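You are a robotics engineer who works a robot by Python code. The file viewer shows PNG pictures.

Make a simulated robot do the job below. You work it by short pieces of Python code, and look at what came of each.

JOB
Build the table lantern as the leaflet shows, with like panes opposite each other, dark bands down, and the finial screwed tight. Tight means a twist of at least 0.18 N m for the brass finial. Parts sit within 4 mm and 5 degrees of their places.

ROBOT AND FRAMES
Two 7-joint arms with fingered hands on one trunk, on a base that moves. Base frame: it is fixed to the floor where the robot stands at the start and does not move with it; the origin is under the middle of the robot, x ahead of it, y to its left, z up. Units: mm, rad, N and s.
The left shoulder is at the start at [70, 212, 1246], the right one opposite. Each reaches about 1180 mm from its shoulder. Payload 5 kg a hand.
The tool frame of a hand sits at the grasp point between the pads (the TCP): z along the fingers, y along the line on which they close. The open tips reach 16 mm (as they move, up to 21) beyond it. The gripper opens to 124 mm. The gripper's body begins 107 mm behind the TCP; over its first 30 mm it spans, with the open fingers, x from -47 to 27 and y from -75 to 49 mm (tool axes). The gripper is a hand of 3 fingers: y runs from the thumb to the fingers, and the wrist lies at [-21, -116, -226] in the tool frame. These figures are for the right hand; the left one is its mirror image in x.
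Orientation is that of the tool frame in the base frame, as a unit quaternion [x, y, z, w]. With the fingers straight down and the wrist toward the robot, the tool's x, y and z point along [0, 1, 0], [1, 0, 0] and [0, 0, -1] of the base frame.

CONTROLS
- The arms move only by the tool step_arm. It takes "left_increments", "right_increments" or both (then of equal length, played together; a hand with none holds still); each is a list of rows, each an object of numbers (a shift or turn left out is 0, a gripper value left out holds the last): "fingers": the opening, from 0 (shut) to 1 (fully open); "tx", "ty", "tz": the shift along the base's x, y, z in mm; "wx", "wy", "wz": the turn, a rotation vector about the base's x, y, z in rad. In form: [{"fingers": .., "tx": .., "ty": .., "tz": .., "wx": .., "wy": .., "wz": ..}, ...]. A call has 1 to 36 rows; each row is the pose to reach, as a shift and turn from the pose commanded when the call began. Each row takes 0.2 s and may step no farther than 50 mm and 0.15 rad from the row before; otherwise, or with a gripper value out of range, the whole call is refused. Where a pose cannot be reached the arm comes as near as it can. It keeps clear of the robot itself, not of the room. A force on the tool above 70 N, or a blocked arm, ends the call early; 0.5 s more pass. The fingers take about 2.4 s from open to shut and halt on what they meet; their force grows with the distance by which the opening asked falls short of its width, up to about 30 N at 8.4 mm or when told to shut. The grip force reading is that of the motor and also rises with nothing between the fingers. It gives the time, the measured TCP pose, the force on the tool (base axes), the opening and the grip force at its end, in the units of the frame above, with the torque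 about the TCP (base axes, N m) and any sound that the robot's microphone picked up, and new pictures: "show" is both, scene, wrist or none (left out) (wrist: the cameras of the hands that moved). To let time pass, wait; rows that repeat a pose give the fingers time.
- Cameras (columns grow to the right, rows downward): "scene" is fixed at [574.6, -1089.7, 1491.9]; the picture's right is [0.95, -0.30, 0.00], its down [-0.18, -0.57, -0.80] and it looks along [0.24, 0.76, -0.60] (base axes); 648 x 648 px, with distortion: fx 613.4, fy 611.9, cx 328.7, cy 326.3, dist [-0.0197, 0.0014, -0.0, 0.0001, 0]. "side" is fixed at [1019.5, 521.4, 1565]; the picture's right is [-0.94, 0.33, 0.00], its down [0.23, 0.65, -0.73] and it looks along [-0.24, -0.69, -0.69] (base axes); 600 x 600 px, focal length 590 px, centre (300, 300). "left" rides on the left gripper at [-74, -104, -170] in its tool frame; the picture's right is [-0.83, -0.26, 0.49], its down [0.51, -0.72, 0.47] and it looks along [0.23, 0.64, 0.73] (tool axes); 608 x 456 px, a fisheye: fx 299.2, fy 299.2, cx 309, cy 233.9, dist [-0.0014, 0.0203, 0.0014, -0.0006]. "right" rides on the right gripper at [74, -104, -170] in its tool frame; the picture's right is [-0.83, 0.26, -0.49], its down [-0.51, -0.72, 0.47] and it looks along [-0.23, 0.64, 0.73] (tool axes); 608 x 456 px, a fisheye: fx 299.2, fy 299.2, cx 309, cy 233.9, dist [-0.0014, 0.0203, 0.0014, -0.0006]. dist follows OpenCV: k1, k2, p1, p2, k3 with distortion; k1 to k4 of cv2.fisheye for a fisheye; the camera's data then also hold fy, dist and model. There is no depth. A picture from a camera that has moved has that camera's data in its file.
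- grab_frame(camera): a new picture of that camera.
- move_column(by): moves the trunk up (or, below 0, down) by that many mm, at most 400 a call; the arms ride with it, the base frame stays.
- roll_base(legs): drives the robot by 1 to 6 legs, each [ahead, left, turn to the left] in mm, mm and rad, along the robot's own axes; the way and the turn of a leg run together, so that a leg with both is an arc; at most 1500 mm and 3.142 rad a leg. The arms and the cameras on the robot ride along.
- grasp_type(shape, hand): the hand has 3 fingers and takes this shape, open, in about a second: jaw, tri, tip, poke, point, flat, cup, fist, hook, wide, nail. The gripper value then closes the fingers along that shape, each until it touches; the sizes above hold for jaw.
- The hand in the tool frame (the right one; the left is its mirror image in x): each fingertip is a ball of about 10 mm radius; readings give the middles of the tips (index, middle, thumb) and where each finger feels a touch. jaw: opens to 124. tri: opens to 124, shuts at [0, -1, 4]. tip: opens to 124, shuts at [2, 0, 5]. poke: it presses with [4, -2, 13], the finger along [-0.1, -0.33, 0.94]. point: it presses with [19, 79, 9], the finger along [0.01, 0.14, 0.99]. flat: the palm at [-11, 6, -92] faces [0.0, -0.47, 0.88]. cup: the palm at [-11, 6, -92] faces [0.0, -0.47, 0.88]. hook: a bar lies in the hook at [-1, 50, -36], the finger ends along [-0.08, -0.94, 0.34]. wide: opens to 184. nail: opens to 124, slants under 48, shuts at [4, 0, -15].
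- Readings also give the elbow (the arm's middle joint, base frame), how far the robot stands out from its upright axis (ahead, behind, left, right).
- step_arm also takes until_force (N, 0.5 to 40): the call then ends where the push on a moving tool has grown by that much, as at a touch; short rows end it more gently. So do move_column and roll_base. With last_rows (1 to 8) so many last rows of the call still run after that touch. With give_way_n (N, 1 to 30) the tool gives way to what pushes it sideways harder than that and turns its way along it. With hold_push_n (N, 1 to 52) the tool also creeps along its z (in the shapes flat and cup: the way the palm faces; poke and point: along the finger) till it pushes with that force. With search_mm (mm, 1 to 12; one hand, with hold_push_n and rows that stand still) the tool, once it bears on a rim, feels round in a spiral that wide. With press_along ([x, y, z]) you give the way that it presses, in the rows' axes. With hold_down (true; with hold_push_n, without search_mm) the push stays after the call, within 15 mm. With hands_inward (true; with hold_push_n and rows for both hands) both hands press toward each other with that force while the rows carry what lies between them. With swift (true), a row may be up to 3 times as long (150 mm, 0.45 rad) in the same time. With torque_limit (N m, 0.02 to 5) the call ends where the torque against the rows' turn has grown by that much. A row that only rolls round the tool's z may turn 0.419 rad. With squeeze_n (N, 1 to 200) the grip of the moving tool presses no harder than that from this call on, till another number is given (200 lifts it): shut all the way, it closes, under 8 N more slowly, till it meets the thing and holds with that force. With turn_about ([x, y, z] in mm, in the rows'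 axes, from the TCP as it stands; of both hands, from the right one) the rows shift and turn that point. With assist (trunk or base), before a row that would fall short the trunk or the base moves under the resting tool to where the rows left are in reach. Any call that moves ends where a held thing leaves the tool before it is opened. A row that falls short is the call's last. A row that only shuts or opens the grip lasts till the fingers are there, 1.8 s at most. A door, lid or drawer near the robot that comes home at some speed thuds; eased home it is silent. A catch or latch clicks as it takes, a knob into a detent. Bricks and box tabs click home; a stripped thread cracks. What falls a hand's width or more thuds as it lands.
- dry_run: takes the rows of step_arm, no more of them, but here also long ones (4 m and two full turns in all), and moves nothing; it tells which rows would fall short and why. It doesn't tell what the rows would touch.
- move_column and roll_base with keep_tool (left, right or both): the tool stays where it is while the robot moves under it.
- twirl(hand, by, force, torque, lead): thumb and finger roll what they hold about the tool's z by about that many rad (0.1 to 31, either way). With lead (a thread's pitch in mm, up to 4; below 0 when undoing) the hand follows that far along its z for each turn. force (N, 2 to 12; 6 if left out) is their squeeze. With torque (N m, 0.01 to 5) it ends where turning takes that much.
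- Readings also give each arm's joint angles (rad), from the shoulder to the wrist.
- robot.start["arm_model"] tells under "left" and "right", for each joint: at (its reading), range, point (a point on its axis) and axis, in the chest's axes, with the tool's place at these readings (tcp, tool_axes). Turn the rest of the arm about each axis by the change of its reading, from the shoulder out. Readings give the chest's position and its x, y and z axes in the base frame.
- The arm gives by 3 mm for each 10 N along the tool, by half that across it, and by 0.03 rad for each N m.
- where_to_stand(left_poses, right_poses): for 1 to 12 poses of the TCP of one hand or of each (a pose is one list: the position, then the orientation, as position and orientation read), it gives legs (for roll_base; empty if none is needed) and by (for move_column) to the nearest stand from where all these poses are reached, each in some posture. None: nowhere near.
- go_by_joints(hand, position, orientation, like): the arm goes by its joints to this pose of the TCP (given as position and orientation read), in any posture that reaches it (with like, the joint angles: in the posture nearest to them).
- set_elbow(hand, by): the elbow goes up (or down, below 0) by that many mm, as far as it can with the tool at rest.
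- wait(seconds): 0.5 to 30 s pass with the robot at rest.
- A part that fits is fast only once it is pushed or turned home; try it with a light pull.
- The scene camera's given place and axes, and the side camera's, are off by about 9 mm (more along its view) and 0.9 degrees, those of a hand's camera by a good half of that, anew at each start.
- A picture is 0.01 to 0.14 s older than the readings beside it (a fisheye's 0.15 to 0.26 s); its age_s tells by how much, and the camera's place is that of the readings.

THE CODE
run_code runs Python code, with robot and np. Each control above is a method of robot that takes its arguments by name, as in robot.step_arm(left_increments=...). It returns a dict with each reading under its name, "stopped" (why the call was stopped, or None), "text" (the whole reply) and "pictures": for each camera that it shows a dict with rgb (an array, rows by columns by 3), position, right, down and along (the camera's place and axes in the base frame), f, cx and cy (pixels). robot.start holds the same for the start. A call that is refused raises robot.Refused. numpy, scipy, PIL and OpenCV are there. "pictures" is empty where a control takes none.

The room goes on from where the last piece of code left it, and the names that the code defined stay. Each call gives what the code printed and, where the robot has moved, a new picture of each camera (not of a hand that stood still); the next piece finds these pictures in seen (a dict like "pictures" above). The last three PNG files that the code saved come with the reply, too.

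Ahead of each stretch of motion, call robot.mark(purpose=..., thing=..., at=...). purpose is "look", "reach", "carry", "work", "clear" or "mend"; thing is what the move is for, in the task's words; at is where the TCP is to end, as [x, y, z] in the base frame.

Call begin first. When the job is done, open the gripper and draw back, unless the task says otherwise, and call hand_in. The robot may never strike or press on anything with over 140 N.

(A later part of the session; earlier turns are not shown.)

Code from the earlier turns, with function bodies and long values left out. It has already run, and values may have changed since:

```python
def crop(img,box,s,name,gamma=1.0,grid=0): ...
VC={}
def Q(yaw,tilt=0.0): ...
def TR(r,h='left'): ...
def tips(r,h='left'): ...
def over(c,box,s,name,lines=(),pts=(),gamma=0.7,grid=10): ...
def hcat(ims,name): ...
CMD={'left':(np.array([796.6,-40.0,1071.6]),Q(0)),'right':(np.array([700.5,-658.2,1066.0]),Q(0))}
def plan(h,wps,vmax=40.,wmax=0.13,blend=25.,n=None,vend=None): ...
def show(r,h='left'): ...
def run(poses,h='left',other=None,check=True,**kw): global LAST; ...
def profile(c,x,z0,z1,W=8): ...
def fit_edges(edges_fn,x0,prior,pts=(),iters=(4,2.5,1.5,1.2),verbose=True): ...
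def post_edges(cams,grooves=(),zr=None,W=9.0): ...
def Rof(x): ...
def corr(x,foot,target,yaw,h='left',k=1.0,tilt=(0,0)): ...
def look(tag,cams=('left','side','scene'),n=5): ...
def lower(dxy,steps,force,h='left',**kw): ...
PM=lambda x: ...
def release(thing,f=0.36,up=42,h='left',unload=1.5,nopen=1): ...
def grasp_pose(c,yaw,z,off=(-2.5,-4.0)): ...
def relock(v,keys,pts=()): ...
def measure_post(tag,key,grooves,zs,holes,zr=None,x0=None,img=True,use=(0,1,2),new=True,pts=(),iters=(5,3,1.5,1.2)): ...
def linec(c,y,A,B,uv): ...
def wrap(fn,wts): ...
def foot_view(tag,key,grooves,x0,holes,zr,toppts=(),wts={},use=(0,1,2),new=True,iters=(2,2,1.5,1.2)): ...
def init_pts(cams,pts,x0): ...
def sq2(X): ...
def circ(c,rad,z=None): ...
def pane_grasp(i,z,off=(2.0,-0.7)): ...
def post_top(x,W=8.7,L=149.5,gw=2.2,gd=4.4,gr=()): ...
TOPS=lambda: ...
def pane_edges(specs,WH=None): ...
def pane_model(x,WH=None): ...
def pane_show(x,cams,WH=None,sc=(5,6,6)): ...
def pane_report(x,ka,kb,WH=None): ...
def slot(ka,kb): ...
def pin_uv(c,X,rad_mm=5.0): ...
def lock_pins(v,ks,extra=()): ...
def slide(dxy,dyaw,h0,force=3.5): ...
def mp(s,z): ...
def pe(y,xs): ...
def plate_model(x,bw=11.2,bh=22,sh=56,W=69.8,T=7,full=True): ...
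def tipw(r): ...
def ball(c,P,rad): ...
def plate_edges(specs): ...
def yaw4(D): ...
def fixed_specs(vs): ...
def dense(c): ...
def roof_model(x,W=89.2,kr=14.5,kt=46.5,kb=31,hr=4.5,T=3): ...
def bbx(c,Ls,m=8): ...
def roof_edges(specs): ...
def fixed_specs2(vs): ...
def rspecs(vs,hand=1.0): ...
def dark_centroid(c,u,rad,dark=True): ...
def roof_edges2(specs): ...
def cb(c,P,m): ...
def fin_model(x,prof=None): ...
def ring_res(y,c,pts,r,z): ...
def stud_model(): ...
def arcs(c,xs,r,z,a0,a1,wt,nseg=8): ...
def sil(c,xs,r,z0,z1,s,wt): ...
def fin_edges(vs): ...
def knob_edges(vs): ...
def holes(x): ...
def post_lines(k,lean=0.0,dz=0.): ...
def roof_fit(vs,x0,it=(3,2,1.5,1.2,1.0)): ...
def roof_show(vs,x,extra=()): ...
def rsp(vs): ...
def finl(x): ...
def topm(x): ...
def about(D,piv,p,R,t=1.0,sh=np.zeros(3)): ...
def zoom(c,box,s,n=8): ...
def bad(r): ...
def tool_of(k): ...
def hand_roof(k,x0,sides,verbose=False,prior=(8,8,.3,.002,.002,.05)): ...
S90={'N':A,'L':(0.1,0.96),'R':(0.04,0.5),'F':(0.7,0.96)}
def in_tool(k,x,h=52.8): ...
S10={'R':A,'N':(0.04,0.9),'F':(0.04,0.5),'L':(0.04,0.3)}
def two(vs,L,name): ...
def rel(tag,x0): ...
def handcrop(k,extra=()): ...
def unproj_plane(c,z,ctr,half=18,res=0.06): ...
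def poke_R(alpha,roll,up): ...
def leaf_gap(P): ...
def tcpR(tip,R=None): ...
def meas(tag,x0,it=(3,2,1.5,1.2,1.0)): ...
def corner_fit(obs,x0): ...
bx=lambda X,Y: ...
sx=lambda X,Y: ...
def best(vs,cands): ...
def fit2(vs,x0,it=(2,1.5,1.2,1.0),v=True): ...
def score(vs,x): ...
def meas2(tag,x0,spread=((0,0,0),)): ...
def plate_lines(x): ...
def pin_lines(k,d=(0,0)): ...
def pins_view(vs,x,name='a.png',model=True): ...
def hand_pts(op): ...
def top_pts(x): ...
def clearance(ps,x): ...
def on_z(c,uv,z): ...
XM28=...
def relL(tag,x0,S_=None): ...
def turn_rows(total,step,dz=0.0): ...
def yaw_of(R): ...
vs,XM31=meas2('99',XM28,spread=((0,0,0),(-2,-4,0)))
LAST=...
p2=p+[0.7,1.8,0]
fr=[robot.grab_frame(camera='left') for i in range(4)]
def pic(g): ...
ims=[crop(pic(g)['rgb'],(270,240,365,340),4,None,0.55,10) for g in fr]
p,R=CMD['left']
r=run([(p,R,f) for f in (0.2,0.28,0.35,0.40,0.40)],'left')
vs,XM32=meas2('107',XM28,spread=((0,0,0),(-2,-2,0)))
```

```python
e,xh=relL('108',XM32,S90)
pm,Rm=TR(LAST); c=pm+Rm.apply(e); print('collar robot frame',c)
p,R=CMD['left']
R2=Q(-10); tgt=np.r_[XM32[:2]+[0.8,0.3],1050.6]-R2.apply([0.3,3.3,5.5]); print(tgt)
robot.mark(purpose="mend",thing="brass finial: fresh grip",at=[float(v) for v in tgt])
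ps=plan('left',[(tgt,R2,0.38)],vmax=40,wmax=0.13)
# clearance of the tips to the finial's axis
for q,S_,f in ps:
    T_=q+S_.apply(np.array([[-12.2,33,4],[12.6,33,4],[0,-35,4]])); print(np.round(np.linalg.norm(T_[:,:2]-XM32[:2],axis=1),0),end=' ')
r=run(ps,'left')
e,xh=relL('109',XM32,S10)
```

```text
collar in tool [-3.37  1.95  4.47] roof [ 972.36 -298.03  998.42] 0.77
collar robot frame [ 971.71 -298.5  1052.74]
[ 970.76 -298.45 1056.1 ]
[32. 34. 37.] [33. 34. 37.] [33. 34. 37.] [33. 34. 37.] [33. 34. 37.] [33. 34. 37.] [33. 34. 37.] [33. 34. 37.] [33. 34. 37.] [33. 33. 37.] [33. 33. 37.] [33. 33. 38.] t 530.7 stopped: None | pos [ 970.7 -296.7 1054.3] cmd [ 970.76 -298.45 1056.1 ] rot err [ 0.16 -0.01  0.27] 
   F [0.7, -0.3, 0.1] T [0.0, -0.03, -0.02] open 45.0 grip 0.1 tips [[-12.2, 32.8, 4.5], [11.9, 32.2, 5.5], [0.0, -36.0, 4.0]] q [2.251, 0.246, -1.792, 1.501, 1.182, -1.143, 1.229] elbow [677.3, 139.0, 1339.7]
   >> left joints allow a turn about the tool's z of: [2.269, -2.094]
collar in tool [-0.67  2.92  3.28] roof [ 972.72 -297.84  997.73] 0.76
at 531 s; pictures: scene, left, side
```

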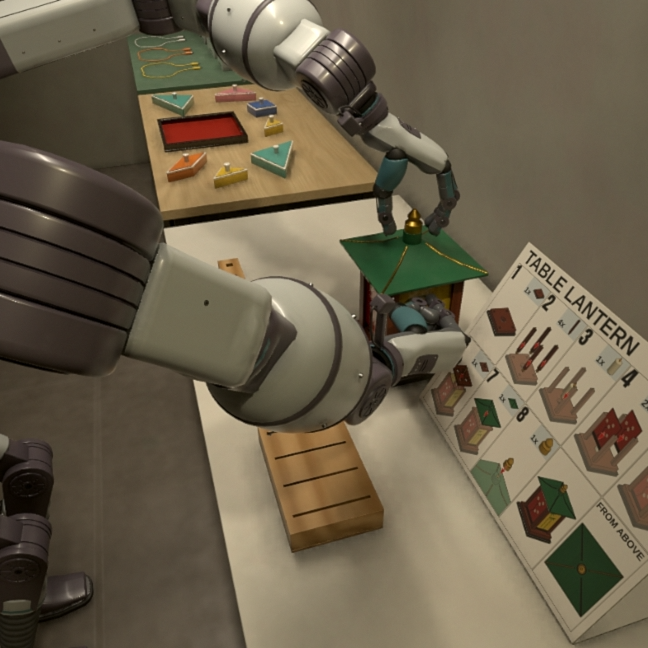

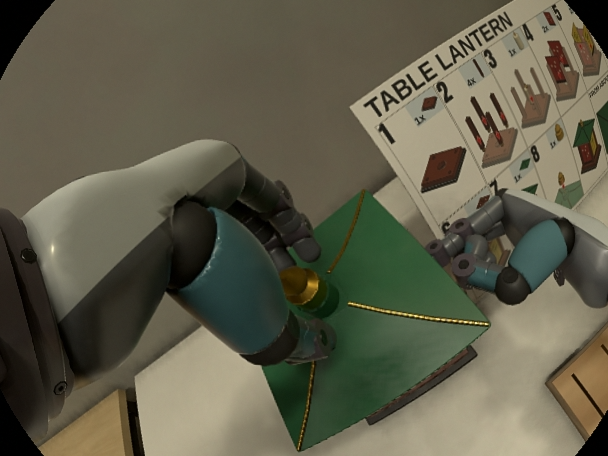

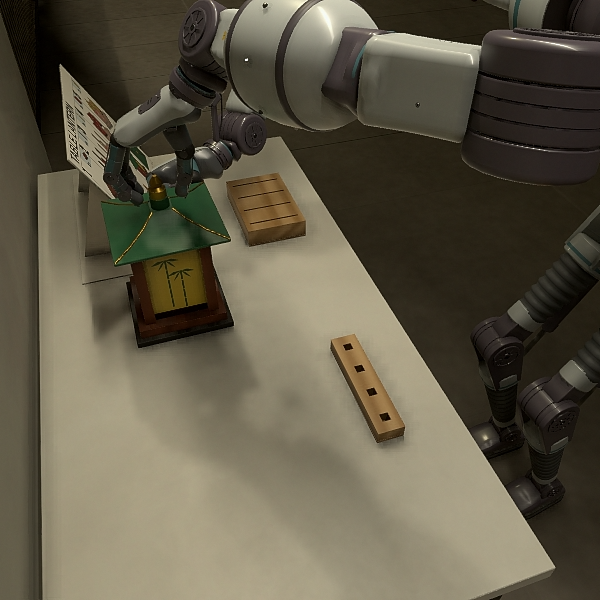

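```python
p,R=CMD['left']
p2=p+[0,0,1.3]
robot.mark(purpose="reach",thing="brass finial",at=[float(v) for v in p2])
r=run([(p2,R,f) for f in (0.32,0.26,0.21,0.17,0.14,0.14,0.14)],'left',squeeze_n=9)
def cageR(r):
    t=np.array(r['left_fingertips'])[:,:2]
    A=2*(t[1:]-t[0]); b=(t[1:]**2).sum(1)-(t[0]**2).sum(); c=np.linalg.solve(A,b); return c.round(1),round(float(np.linalg.norm(t[0]-c)),2)
print(cageR(r))
e,xh=relL('110',XM32,S10)
handcrop('left110').save('a.png')
```

```text
t 533.4 stopped: None | pos [ 970.6 -298.1 1057.3] cmd [ 970.76 -298.45 1057.4 ] rot err [-0.01 -0.16  0.02] 
   F [-3.2, -0.1, 10.9] T [-0.21, 0.03, -0.11] open 20.9 grip 9.1 tips [[-13.2, 18.2, 4.5], [12.9, 18.2, 3.6], [-0.2, -16.1, 2.0]] q [2.253, 0.246, -1.789, 1.501, 1.185, -1.143, 1.223] elbow [675.2, 141.1, 1338.9]
   >> left_mean force: [-0.4, 0.0, 2.3]
   >> left joints allow a turn about the tool's z of: [2.269, -2.094]
(array([-0.1,  3.5]), 19.63)
collar in tool [-0.76  4.27  7.25] roof [ 974.59 -300.37  996.88] 2.36
at 535 s; pictures: scene, left, side, a.png
```

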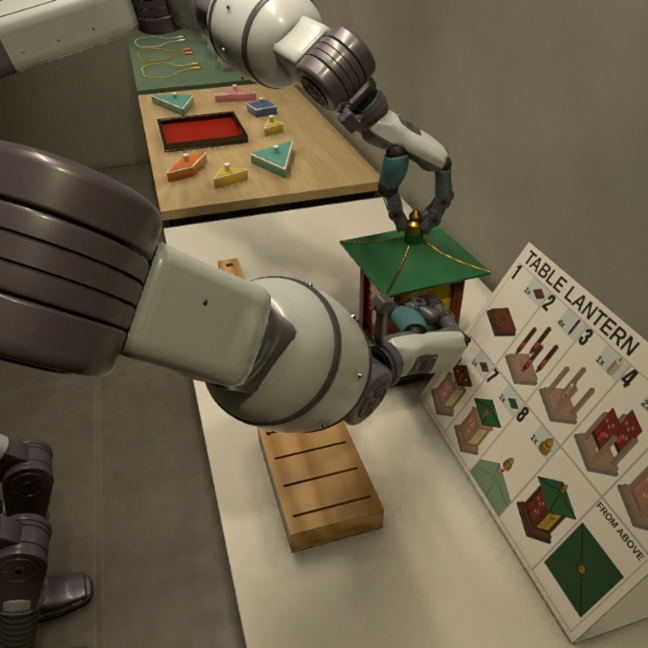

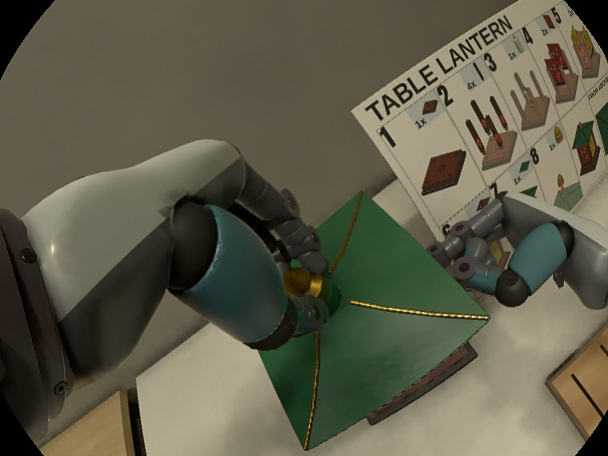

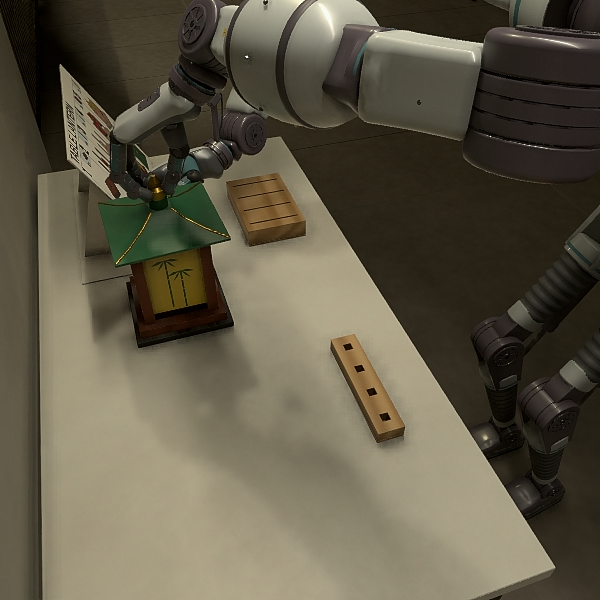

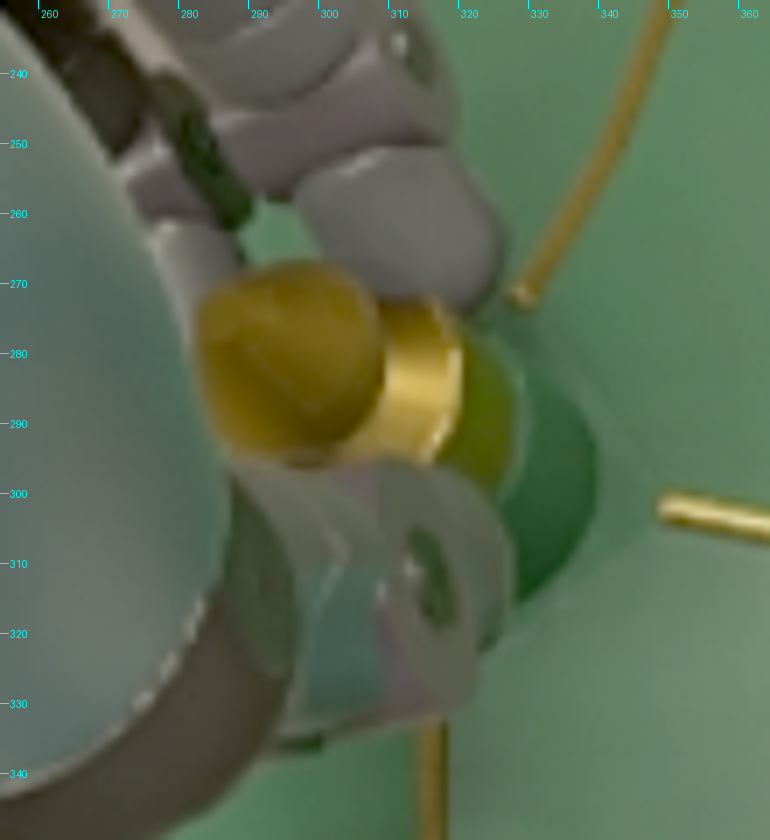

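```python
for i in range(6):
    r=robot.wait(seconds=0.5); LAST=r
    print(r['t'],r['left_position'],r['left_ft_force'],r['left_ft_torque'],r['left_opening'],r['left_grasp_force'],cageR(r),r['left_fingertips'],r.get('left_touch'), r['right_ft_force'])
print(r['text'])
```

```text
535.4 [970.9, -297.9, 1057.8] [0.2, -1.6, 3.0] [0.08, 0.01, 0.03] 17.6 4.3 (array([-0.8,  1.8]), 20.28) [[-12.8, 18.2, 5.2], [13.1, 16.6, 4.8], [0.3, -18.4, 3.8]] [[-7.5, 14.1, 5.1], None, [0.2, -10.2, 2.9]] [1.0, -0.8, -0.2]
536.0 [970.8, -297.9, 1058.3] [-0.4, -0.5, 7.2] [-0.09, -0.05, -0.04] 17.1 2.2 (array([0. , 1.9]), 20.72) [[-12.8, 18.2, 5.2], [13.1, 18.0, 4.5], [-0.2, -18.8, 3.8]] None [0.5, 0.0, 0.3]
536.5 [971.2, -297.7, 1058.0] [0.7, 0.3, 9.0] [-0.11, -0.15, -0.04] 18.9 4.7 (array([0.2, 1.3]), 21.3) [[-12.8, 18.2, 5.2], [12.3, 18.8, 4.1], [-0.6, -20.0, 3.0]] None [0.1, 0.3, 1.0]
537.1 [970.5, -297.7, 1058.2] [0.1, 0.2, 2.2] [0.06, -0.02, 0.0] 17.3 3.6 (array([-0.6,  2.3]), 19.66) [[-13.0, 17.6, 5.4], [12.6, 16.9, 4.4], [0.1, -17.3, 2.7]] [[-9.2, 13.7, 5.0], [8.2, 12.8, 13.8], [-0.3, -9.6, 3.5]] [-0.3, 0.0, 0.7]
537.7 [971.1, -297.8, 1058.3] [1.0, -0.4, 6.3] [-0.07, 0.01, -0.06] 16.2 1.3 (array([-0.3,  1.8]), 21.5) [[-13.3, 18.9, 5.2], [13.5, 18.3, 4.0], [-0.2, -19.7, 4.4]] None [-0.3, 0.1, -0.2]
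538.2 [971.1, -297.8, 1057.9] [1.1, -0.9, 7.6] [-0.17, -0.08, 0.0] 18.1 2.0 (array([-2.1,  1.5]), 21.27) [[-13.1, 19.7, 4.5], [11.9, 17.5, 4.0], [-0.2, -19.7, 4.4]] None [-0.5, 0.5, 0.6]
t: 538.2
left_position: [971.1, -297.8, 1057.9]
left_orientation: [0.765, 0.644, 0.001, 0.0]
left_ft_force: [1.1, -0.9, 7.6]
left_mean force: [1.04, -0.12, 7.3]
left_ft_torque: [-0.17, -0.08, 0.0]
left_opening: 18.1
left_grasp_force: 2.0
left_shape: tri
left_fingertips: [[-13.1, 19.7, 4.5], [11.9, 17.5, 4.0], [-0.2, -19.7, 4.4]]
left_joint angles: [2.253, 0.246, -1.789, 1.499, 1.185, -1.141, 1.223]
left_elbow: [675.2, 141.1, 1338.9]
right_position: [966.3, -382.0, 962.2]
right_orientation: [0.665, 0.277, 0.488, -0.492]
right_ft_force: [-0.5, 0.5, 0.6]
right_mean force: [0.19, -0.34, 0.22]
right_ft_torque: [-0.03, 0.0, -0.02]
right_opening: 0.0
right_grasp_force: 0.0
right_shape: poke
right_fingertips: [[4.9, 3.4, 5.2], [-13.3, -4.3, -56.4], [8.5, -3.8, -49.6]]
right_joint angles: [-0.801, 2.246, 0.546, 1.756, 1.939, 0.548, 1.663]
right_elbow: [518.4, -725.2, 1311.1]
trunk travel left (down, up): [-443.0, 121.0]
robot x, y, heading: [136.6, -155.2, 0.002]
stands out: [901.0, 260.0, 377.0, 669.0]
chest position: [193.0, -152.8, 1254.2]
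chest axes: [[0.8939, -0.0009, -0.4483], [0.0009, 1.0, -0.0001], [0.4483, -0.0003, 0.8939]]
at 538 s; pictures: scene, side
```

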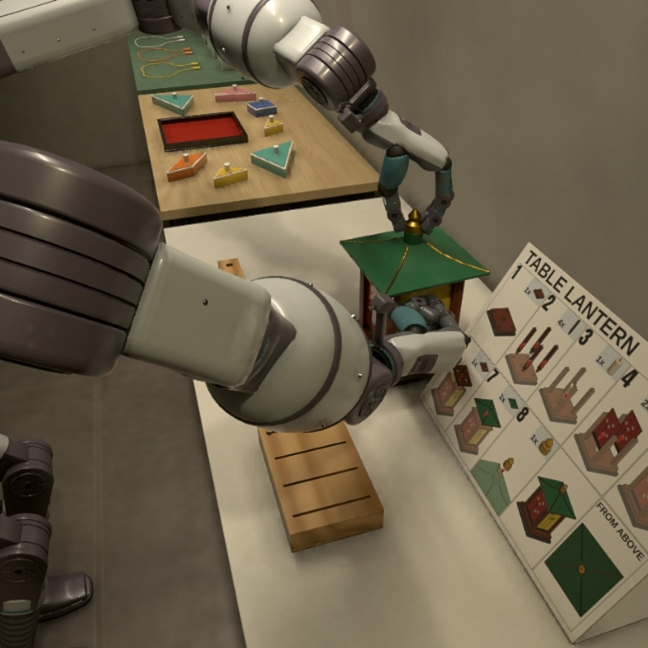

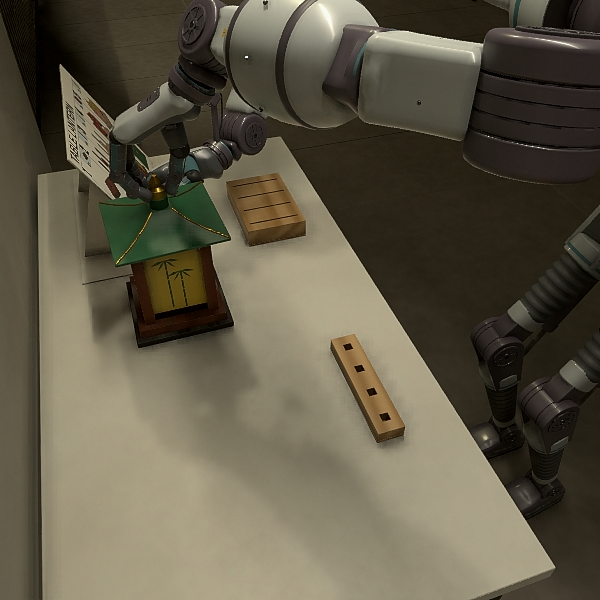

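```python
pL,RL=CMD['left']; pR,RR=CMD['right']
print(tips(LAST,'right')[0], pR)
tgtR=pR+[0,-3.5,16]
robot.mark(purpose="mend",thing="roof: steady it under the eave while the finial is tightened",at=[float(v) for v in tgtR+[0,0,9]])
psR=plan('right',[(tgtR,RR)],vmax=5,n=5)
psL=[(pL+[0,0,-0.5],RL,f) for f in (0.21,0.28,0.34,0.37,0.37)]
r=run(psL,'left',other=('right',psR)); show(r,'right'); print(tips(r,'right')[0])
vs,XM33=meas2('111',XM28,spread=((0,0,0),(-2,-2,0)))
```

```text
[ 972.96 -378.97  965.21] [ 967.61 -384.42  961.3 ]
t 540.3 stopped: None | pos [ 970.4 -296.8 1057.1] cmd [ 970.76 -298.45 1056.9 ] rot err [ 0.07 -0.09  0.18] 
   F [0.5, 0.6, 0.8] T [0.0, 0.03, -0.02] open 43.7 grip 0.0 tips [[-12.1, 32.1, 5.4], [11.7, 32.4, 5.5], [-0.4, -33.7, 4.1]] q [2.25, 0.25, -1.789, 1.504, 1.18, -1.143, 1.229] elbow [674.5, 141.6, 1335.6]
   >> left joints allow a turn about the tool's z of: [2.269, -2.094]
   >> right joints allow a turn about the tool's z of: [0.349, -2.443]
t 540.3 stopped: None | pos [ 967.4 -387.5  977.7] cmd [ 967.61 -387.92  977.3 ] rot err [-0.1   0.06 -0.11] 
   F [0.0, -0.7, 0.1] T [0.03, 0.04, 0.03] open 0.0 grip 0.1 tips [[5.3, 0.7, 4.3], [-13.3, -4.3, -56.4], [8.5, -3.8, -49.6]] q [-0.77, 2.231, 0.543, 1.772, 1.939, 0.522, 1.667] elbow [512.1, -733.4, 1318.6]
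   >> left joints allow a turn about the tool's z of: [2.269, -2.094]
   >> right joints allow a turn about the tool's z of: [0.349, -2.443]
[ 971.57 -384.37  982.15]
scores [np.float64(0.72), np.float64(0.72)]
fit [ 975.08 -299.56  997.13] tilt/yaw deg [-0.11  0.19  2.25] shape [] | sd [0.1  0.17 0.1 ] [0.1 0.1 0.1]
  edge res [(0, 24, -0.2, 0.41), (1, 24, 0.03, 0.24), (2, 13, -0.2, 0.49), (3, 24, -0.01, 0.08), (4, 20, -0.02, 0.32), (5, 13, 0.09, 0.29), (6, 24, 0.01, 0.08), (7, 24, 0.05, 0.2)]
FL hole - post top [-2.5  3.7  0. ]
FR hole - post top [3.2 3.6 0.2]
NL hole - post top [-2.7 -2.4  0.4]
NR hole - post top [ 2.8 -3.1  0.7]
at 540 s; pictures: scene, right, left, side, b.png, a.png
```

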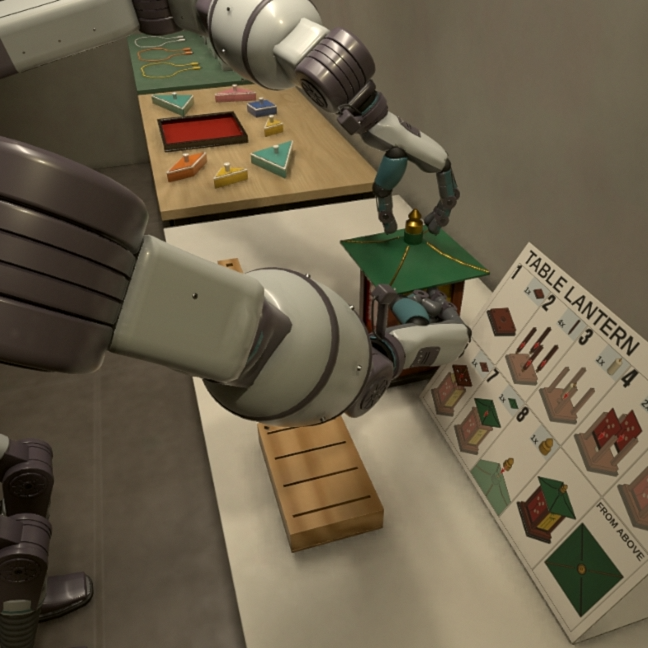

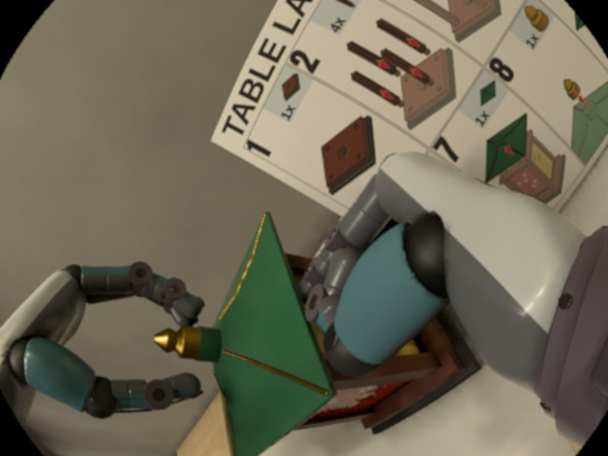

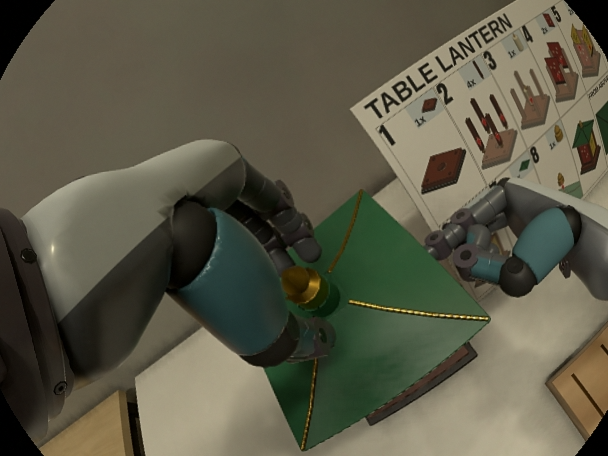

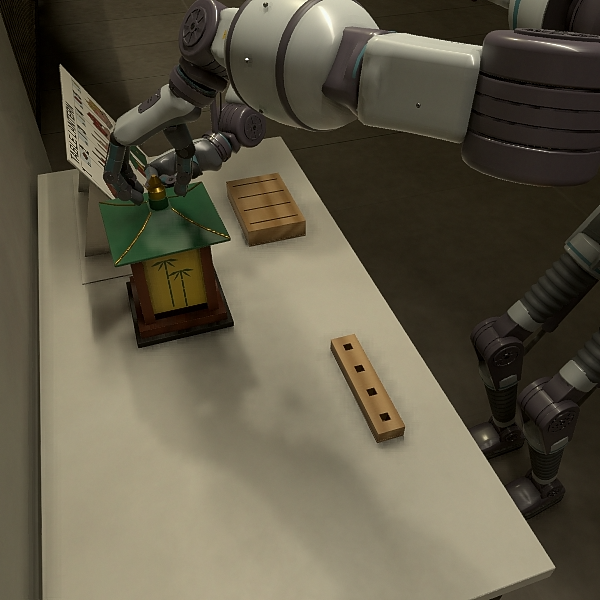

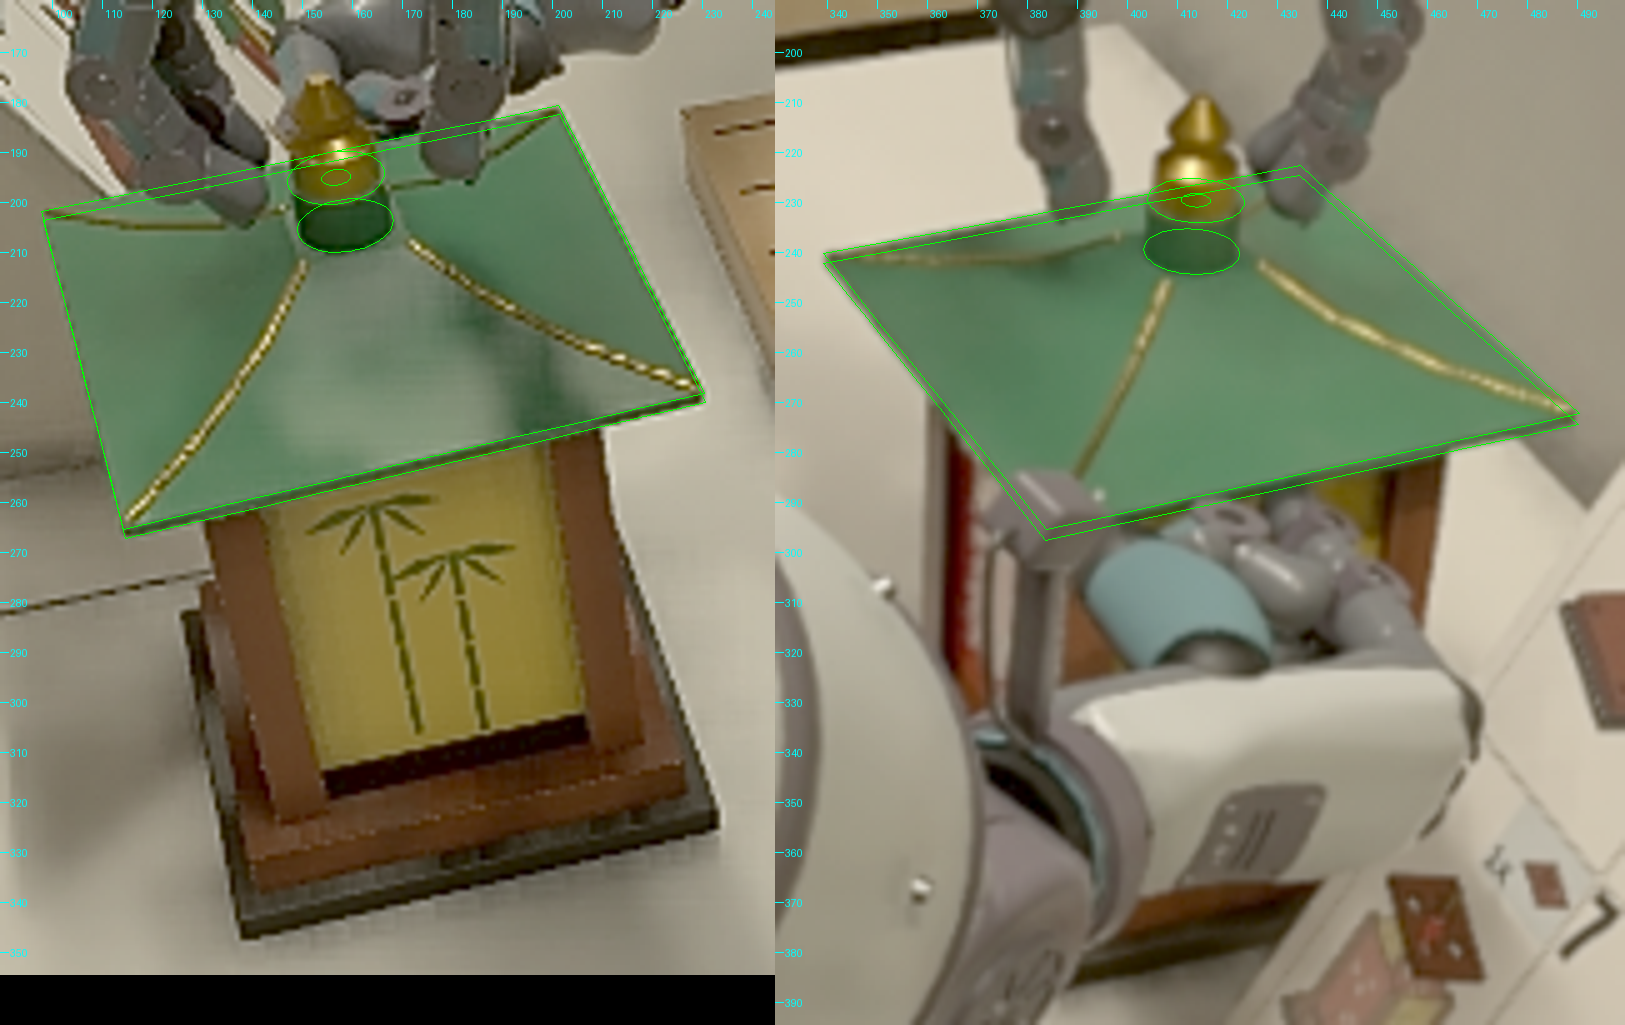

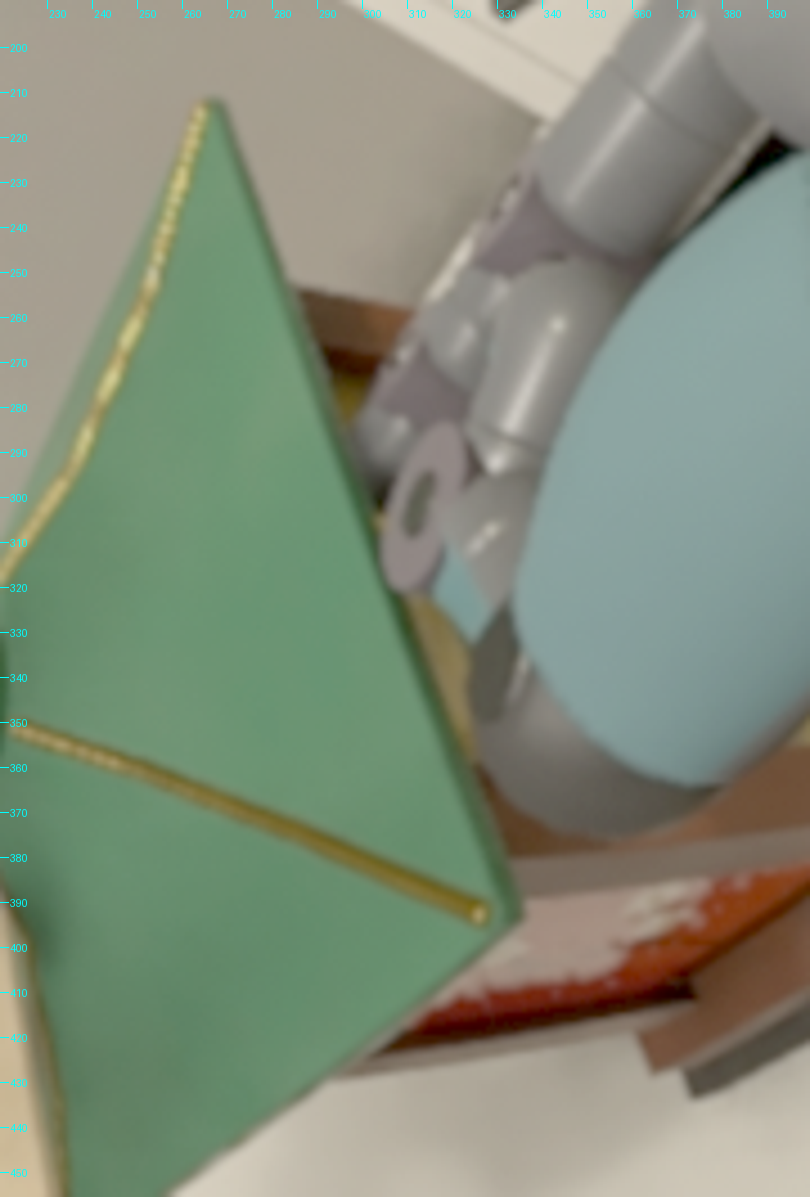

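```python
over(VC['right111'],(140,280,240,410),7,'c.png',[],[],0.6)
pR,RR=CMD['right']
robot.mark(purpose="work",thing="roof: steady it under the eave",at=[float(v) for v in pR+[0,0,9]])
r=run([(pR+[0,0,z],RR,1.0) for z in np.arange(1.5,9.1,1.5)]+[(pR+[0,0,9],RR,1.0)]*2,'right')
print(tips(r,'right')[0], r.get('right_touch'), r.get('right_mean force'))
vs,XM34=meas2('112',XM33,spread=((0,0,0),))
```

```text
t 541.9 stopped: None | pos [ 966.  -386.8  985.2] cmd [ 967.61 -387.92  986.3 ] rot err [-0.1   0.06 -0.11] 
   F [-1.0, -1.4, -1.8] T [-0.02, 0.04, -0.01] open 0.0 grip 0.1 tips [[4.8, 1.7, 4.2], [-13.3, -4.3, -56.4], [8.5, -3.8, -49.6]] q [-0.75, 2.222, 0.541, 1.782, 1.943, 0.51, 1.663] elbow [505.7, -733.8, 1322.9]
   >> left_mean force: [0.54, 0.44, 0.77]
   >> right joints allow a turn about the tool's z of: [0.349, -5.934]
[ 970.8  -384.07  988.81] None [-1.35, -0.96, -2.0]
scores [np.float64(0.28)]
fit [ 967.09 -302.05  999.77] tilt/yaw deg [-0.53 -0.66  4.14] shape [] | sd [0.91 0.26 0.16] [0.15 0.19 0.24]
  edge res [(1, 20, 0.0, 0.47), (2, 8, 0.35, 0.52), (5, 19, 0.05, 0.26), (6, 21, -0.04, 0.17), (7, 4, -0.03, 0.45)]
FL hole - post top [-12.2   2.8   3. ]
FR hole - post top [-2.9  2.9  4.1]
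NL hole - post top [-12.2  -7.    1.8]
NR hole - post top [-3.1 -7.4  3.1]
at 542 s; pictures: scene, right, side, c.png, b.png, a.png
```

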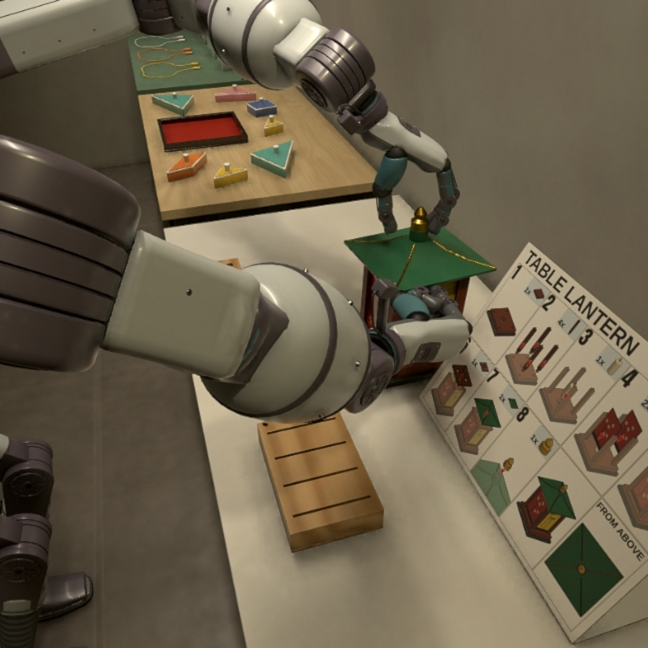

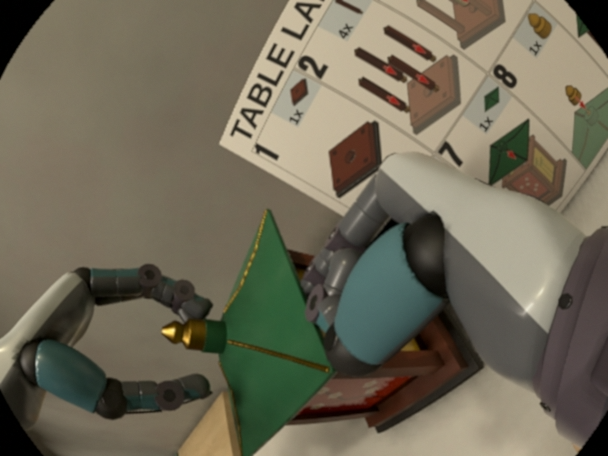

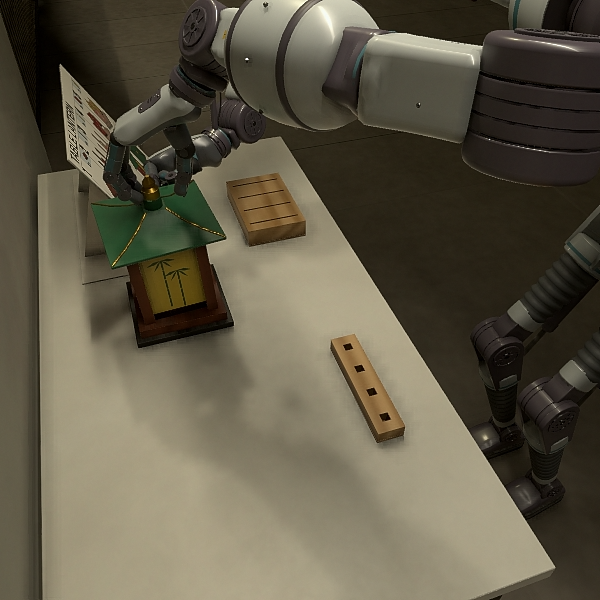

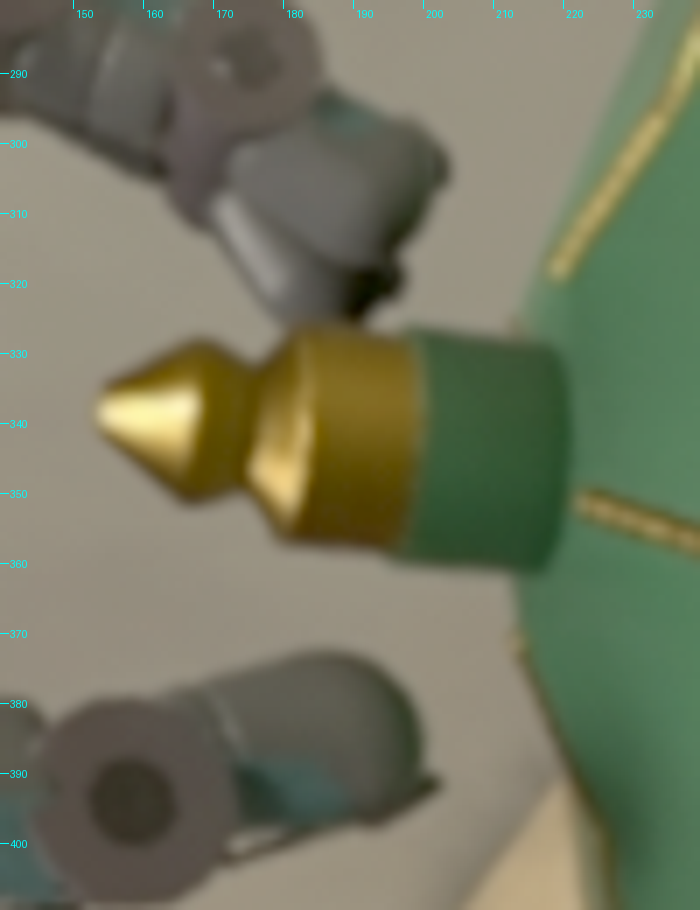

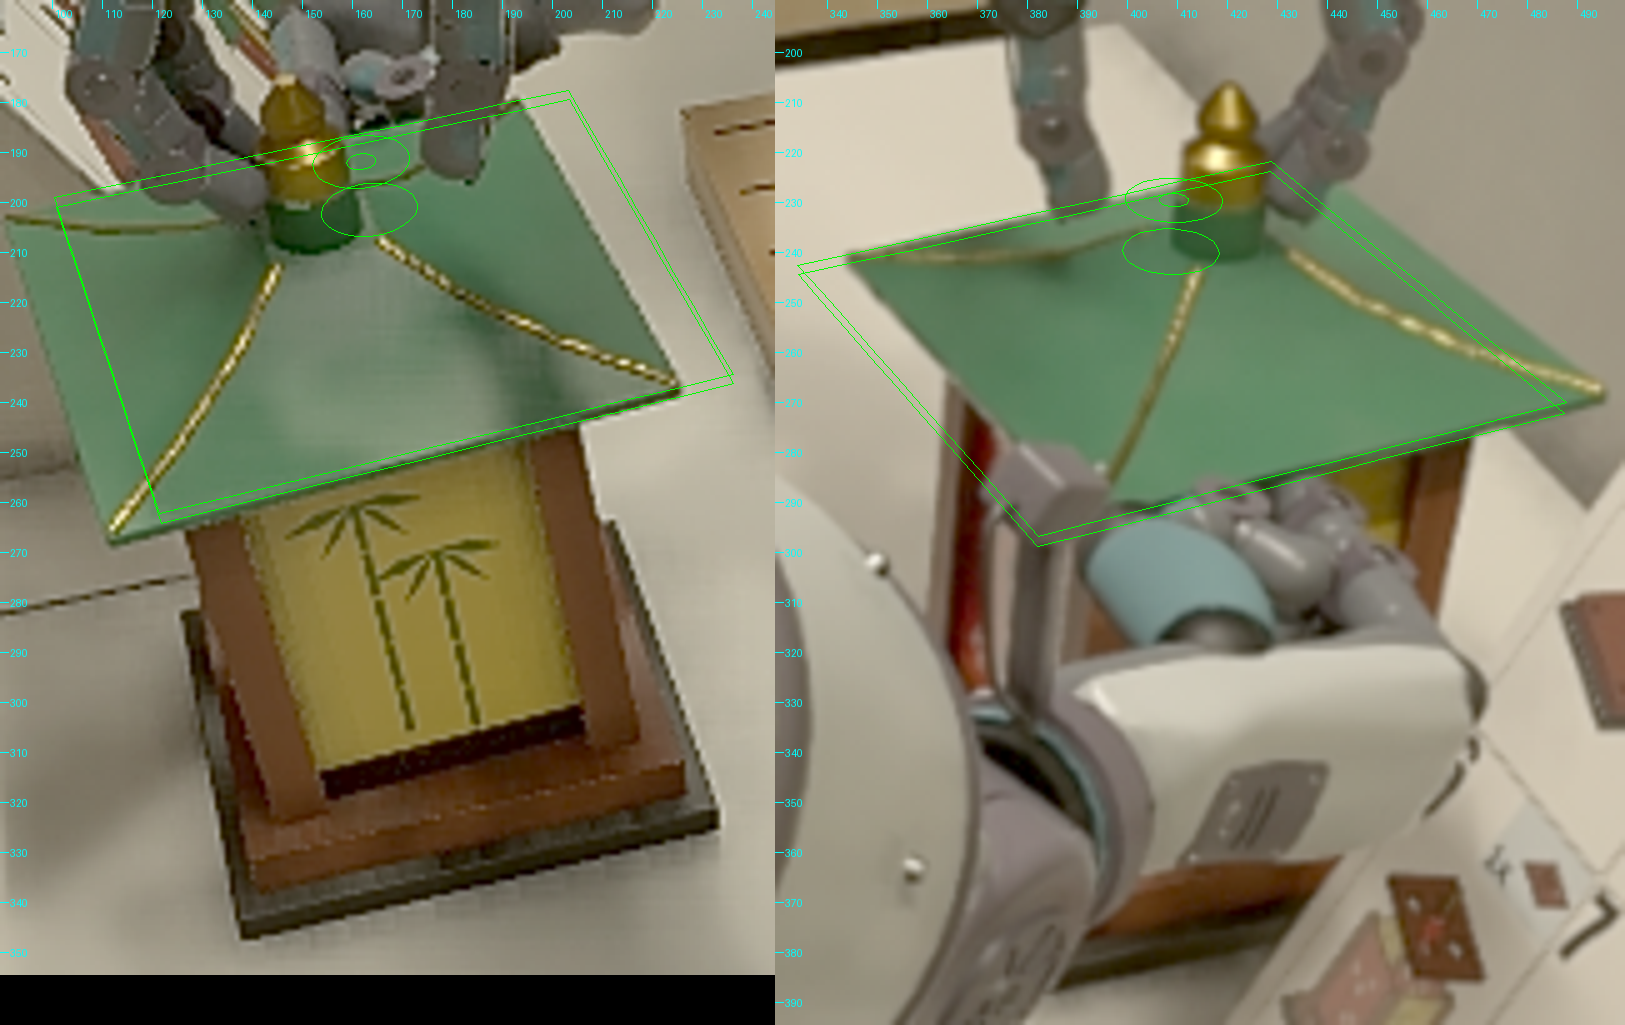

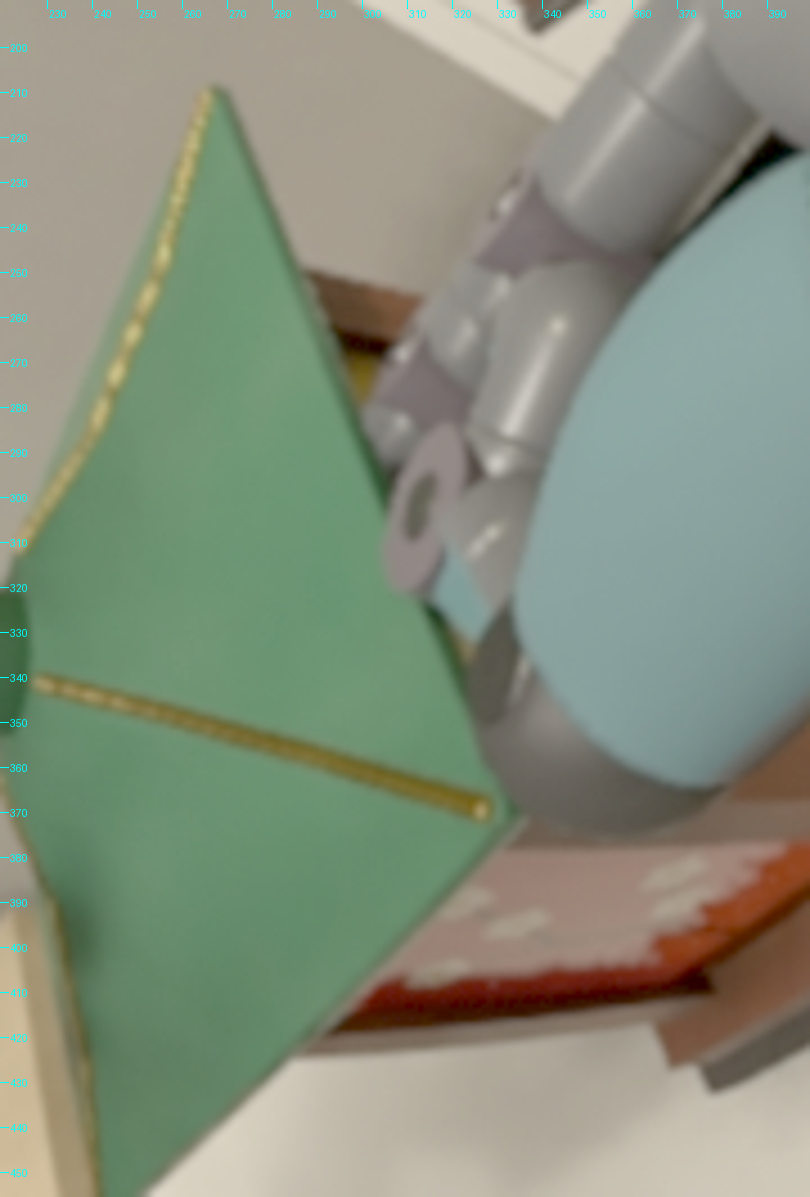

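```python
pR,RR=CMD['right']
robot.mark(purpose="mend",thing="roof: take the finger off the eave",at=[float(v) for v in pR+[0,-2,-16]])
r=run([(pR+[0,-2*z/16,-z],RR,1.0) for z in (4,9,13,16,16)],'right',check=False)
vs,XM35=meas2('113',XM33,spread=((0,0,0),(4,0,2),(8,0,3),(4,3,0)))
```

```text
t 543.5 stopped: None | pos [ 967.4 -388.8  969.6] cmd [ 967.61 -389.92  970.3 ] rot err [-0.1   0.06 -0.11] 
   F [0.3, -0.8, 0.3] T [0.02, 0.03, 0.01] open 0.0 grip 0.0 tips [[5.4, 0.4, 4.4], [-13.3, -4.3, -56.4], [8.5, -3.8, -49.6]] q [-0.785, 2.231, 0.548, 1.761, 1.925, 0.531, 1.676] elbow [510.2, -732.7, 1311.7]
   >> right joints allow a turn about the tool's z of: [0.349, -2.269]
scores [np.float64(0.71), np.float64(0.71), np.float64(0.7), np.float64(0.7)]
fit [ 975.61 -300.31  997.1 ] tilt/yaw deg [-0.07  0.16  3.13] shape [] | sd [0.1  0.17 0.1 ] [0.1  0.1  0.11]
  edge res [(0, 22, -0.26, 0.31), (1, 23, 0.05, 0.34), (2, 9, -0.27, 0.38), (3, 24, 0.03, 0.08), (4, 20, -0.02, 0.31), (5, 14, 0.01, 0.2), (6, 24, 0.02, 0.06), (7, 23, 0.06, 0.18)]
FL hole - post top [-2.8  3.7  0.1]
FR hole - post top [4.6 3.7 0.2]
NL hole - post top [-2.9 -4.1  0.4]
NR hole - post top [ 4.2 -4.6  0.6]
at 544 s; pictures: scene, right, side, b.png, a.png
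```

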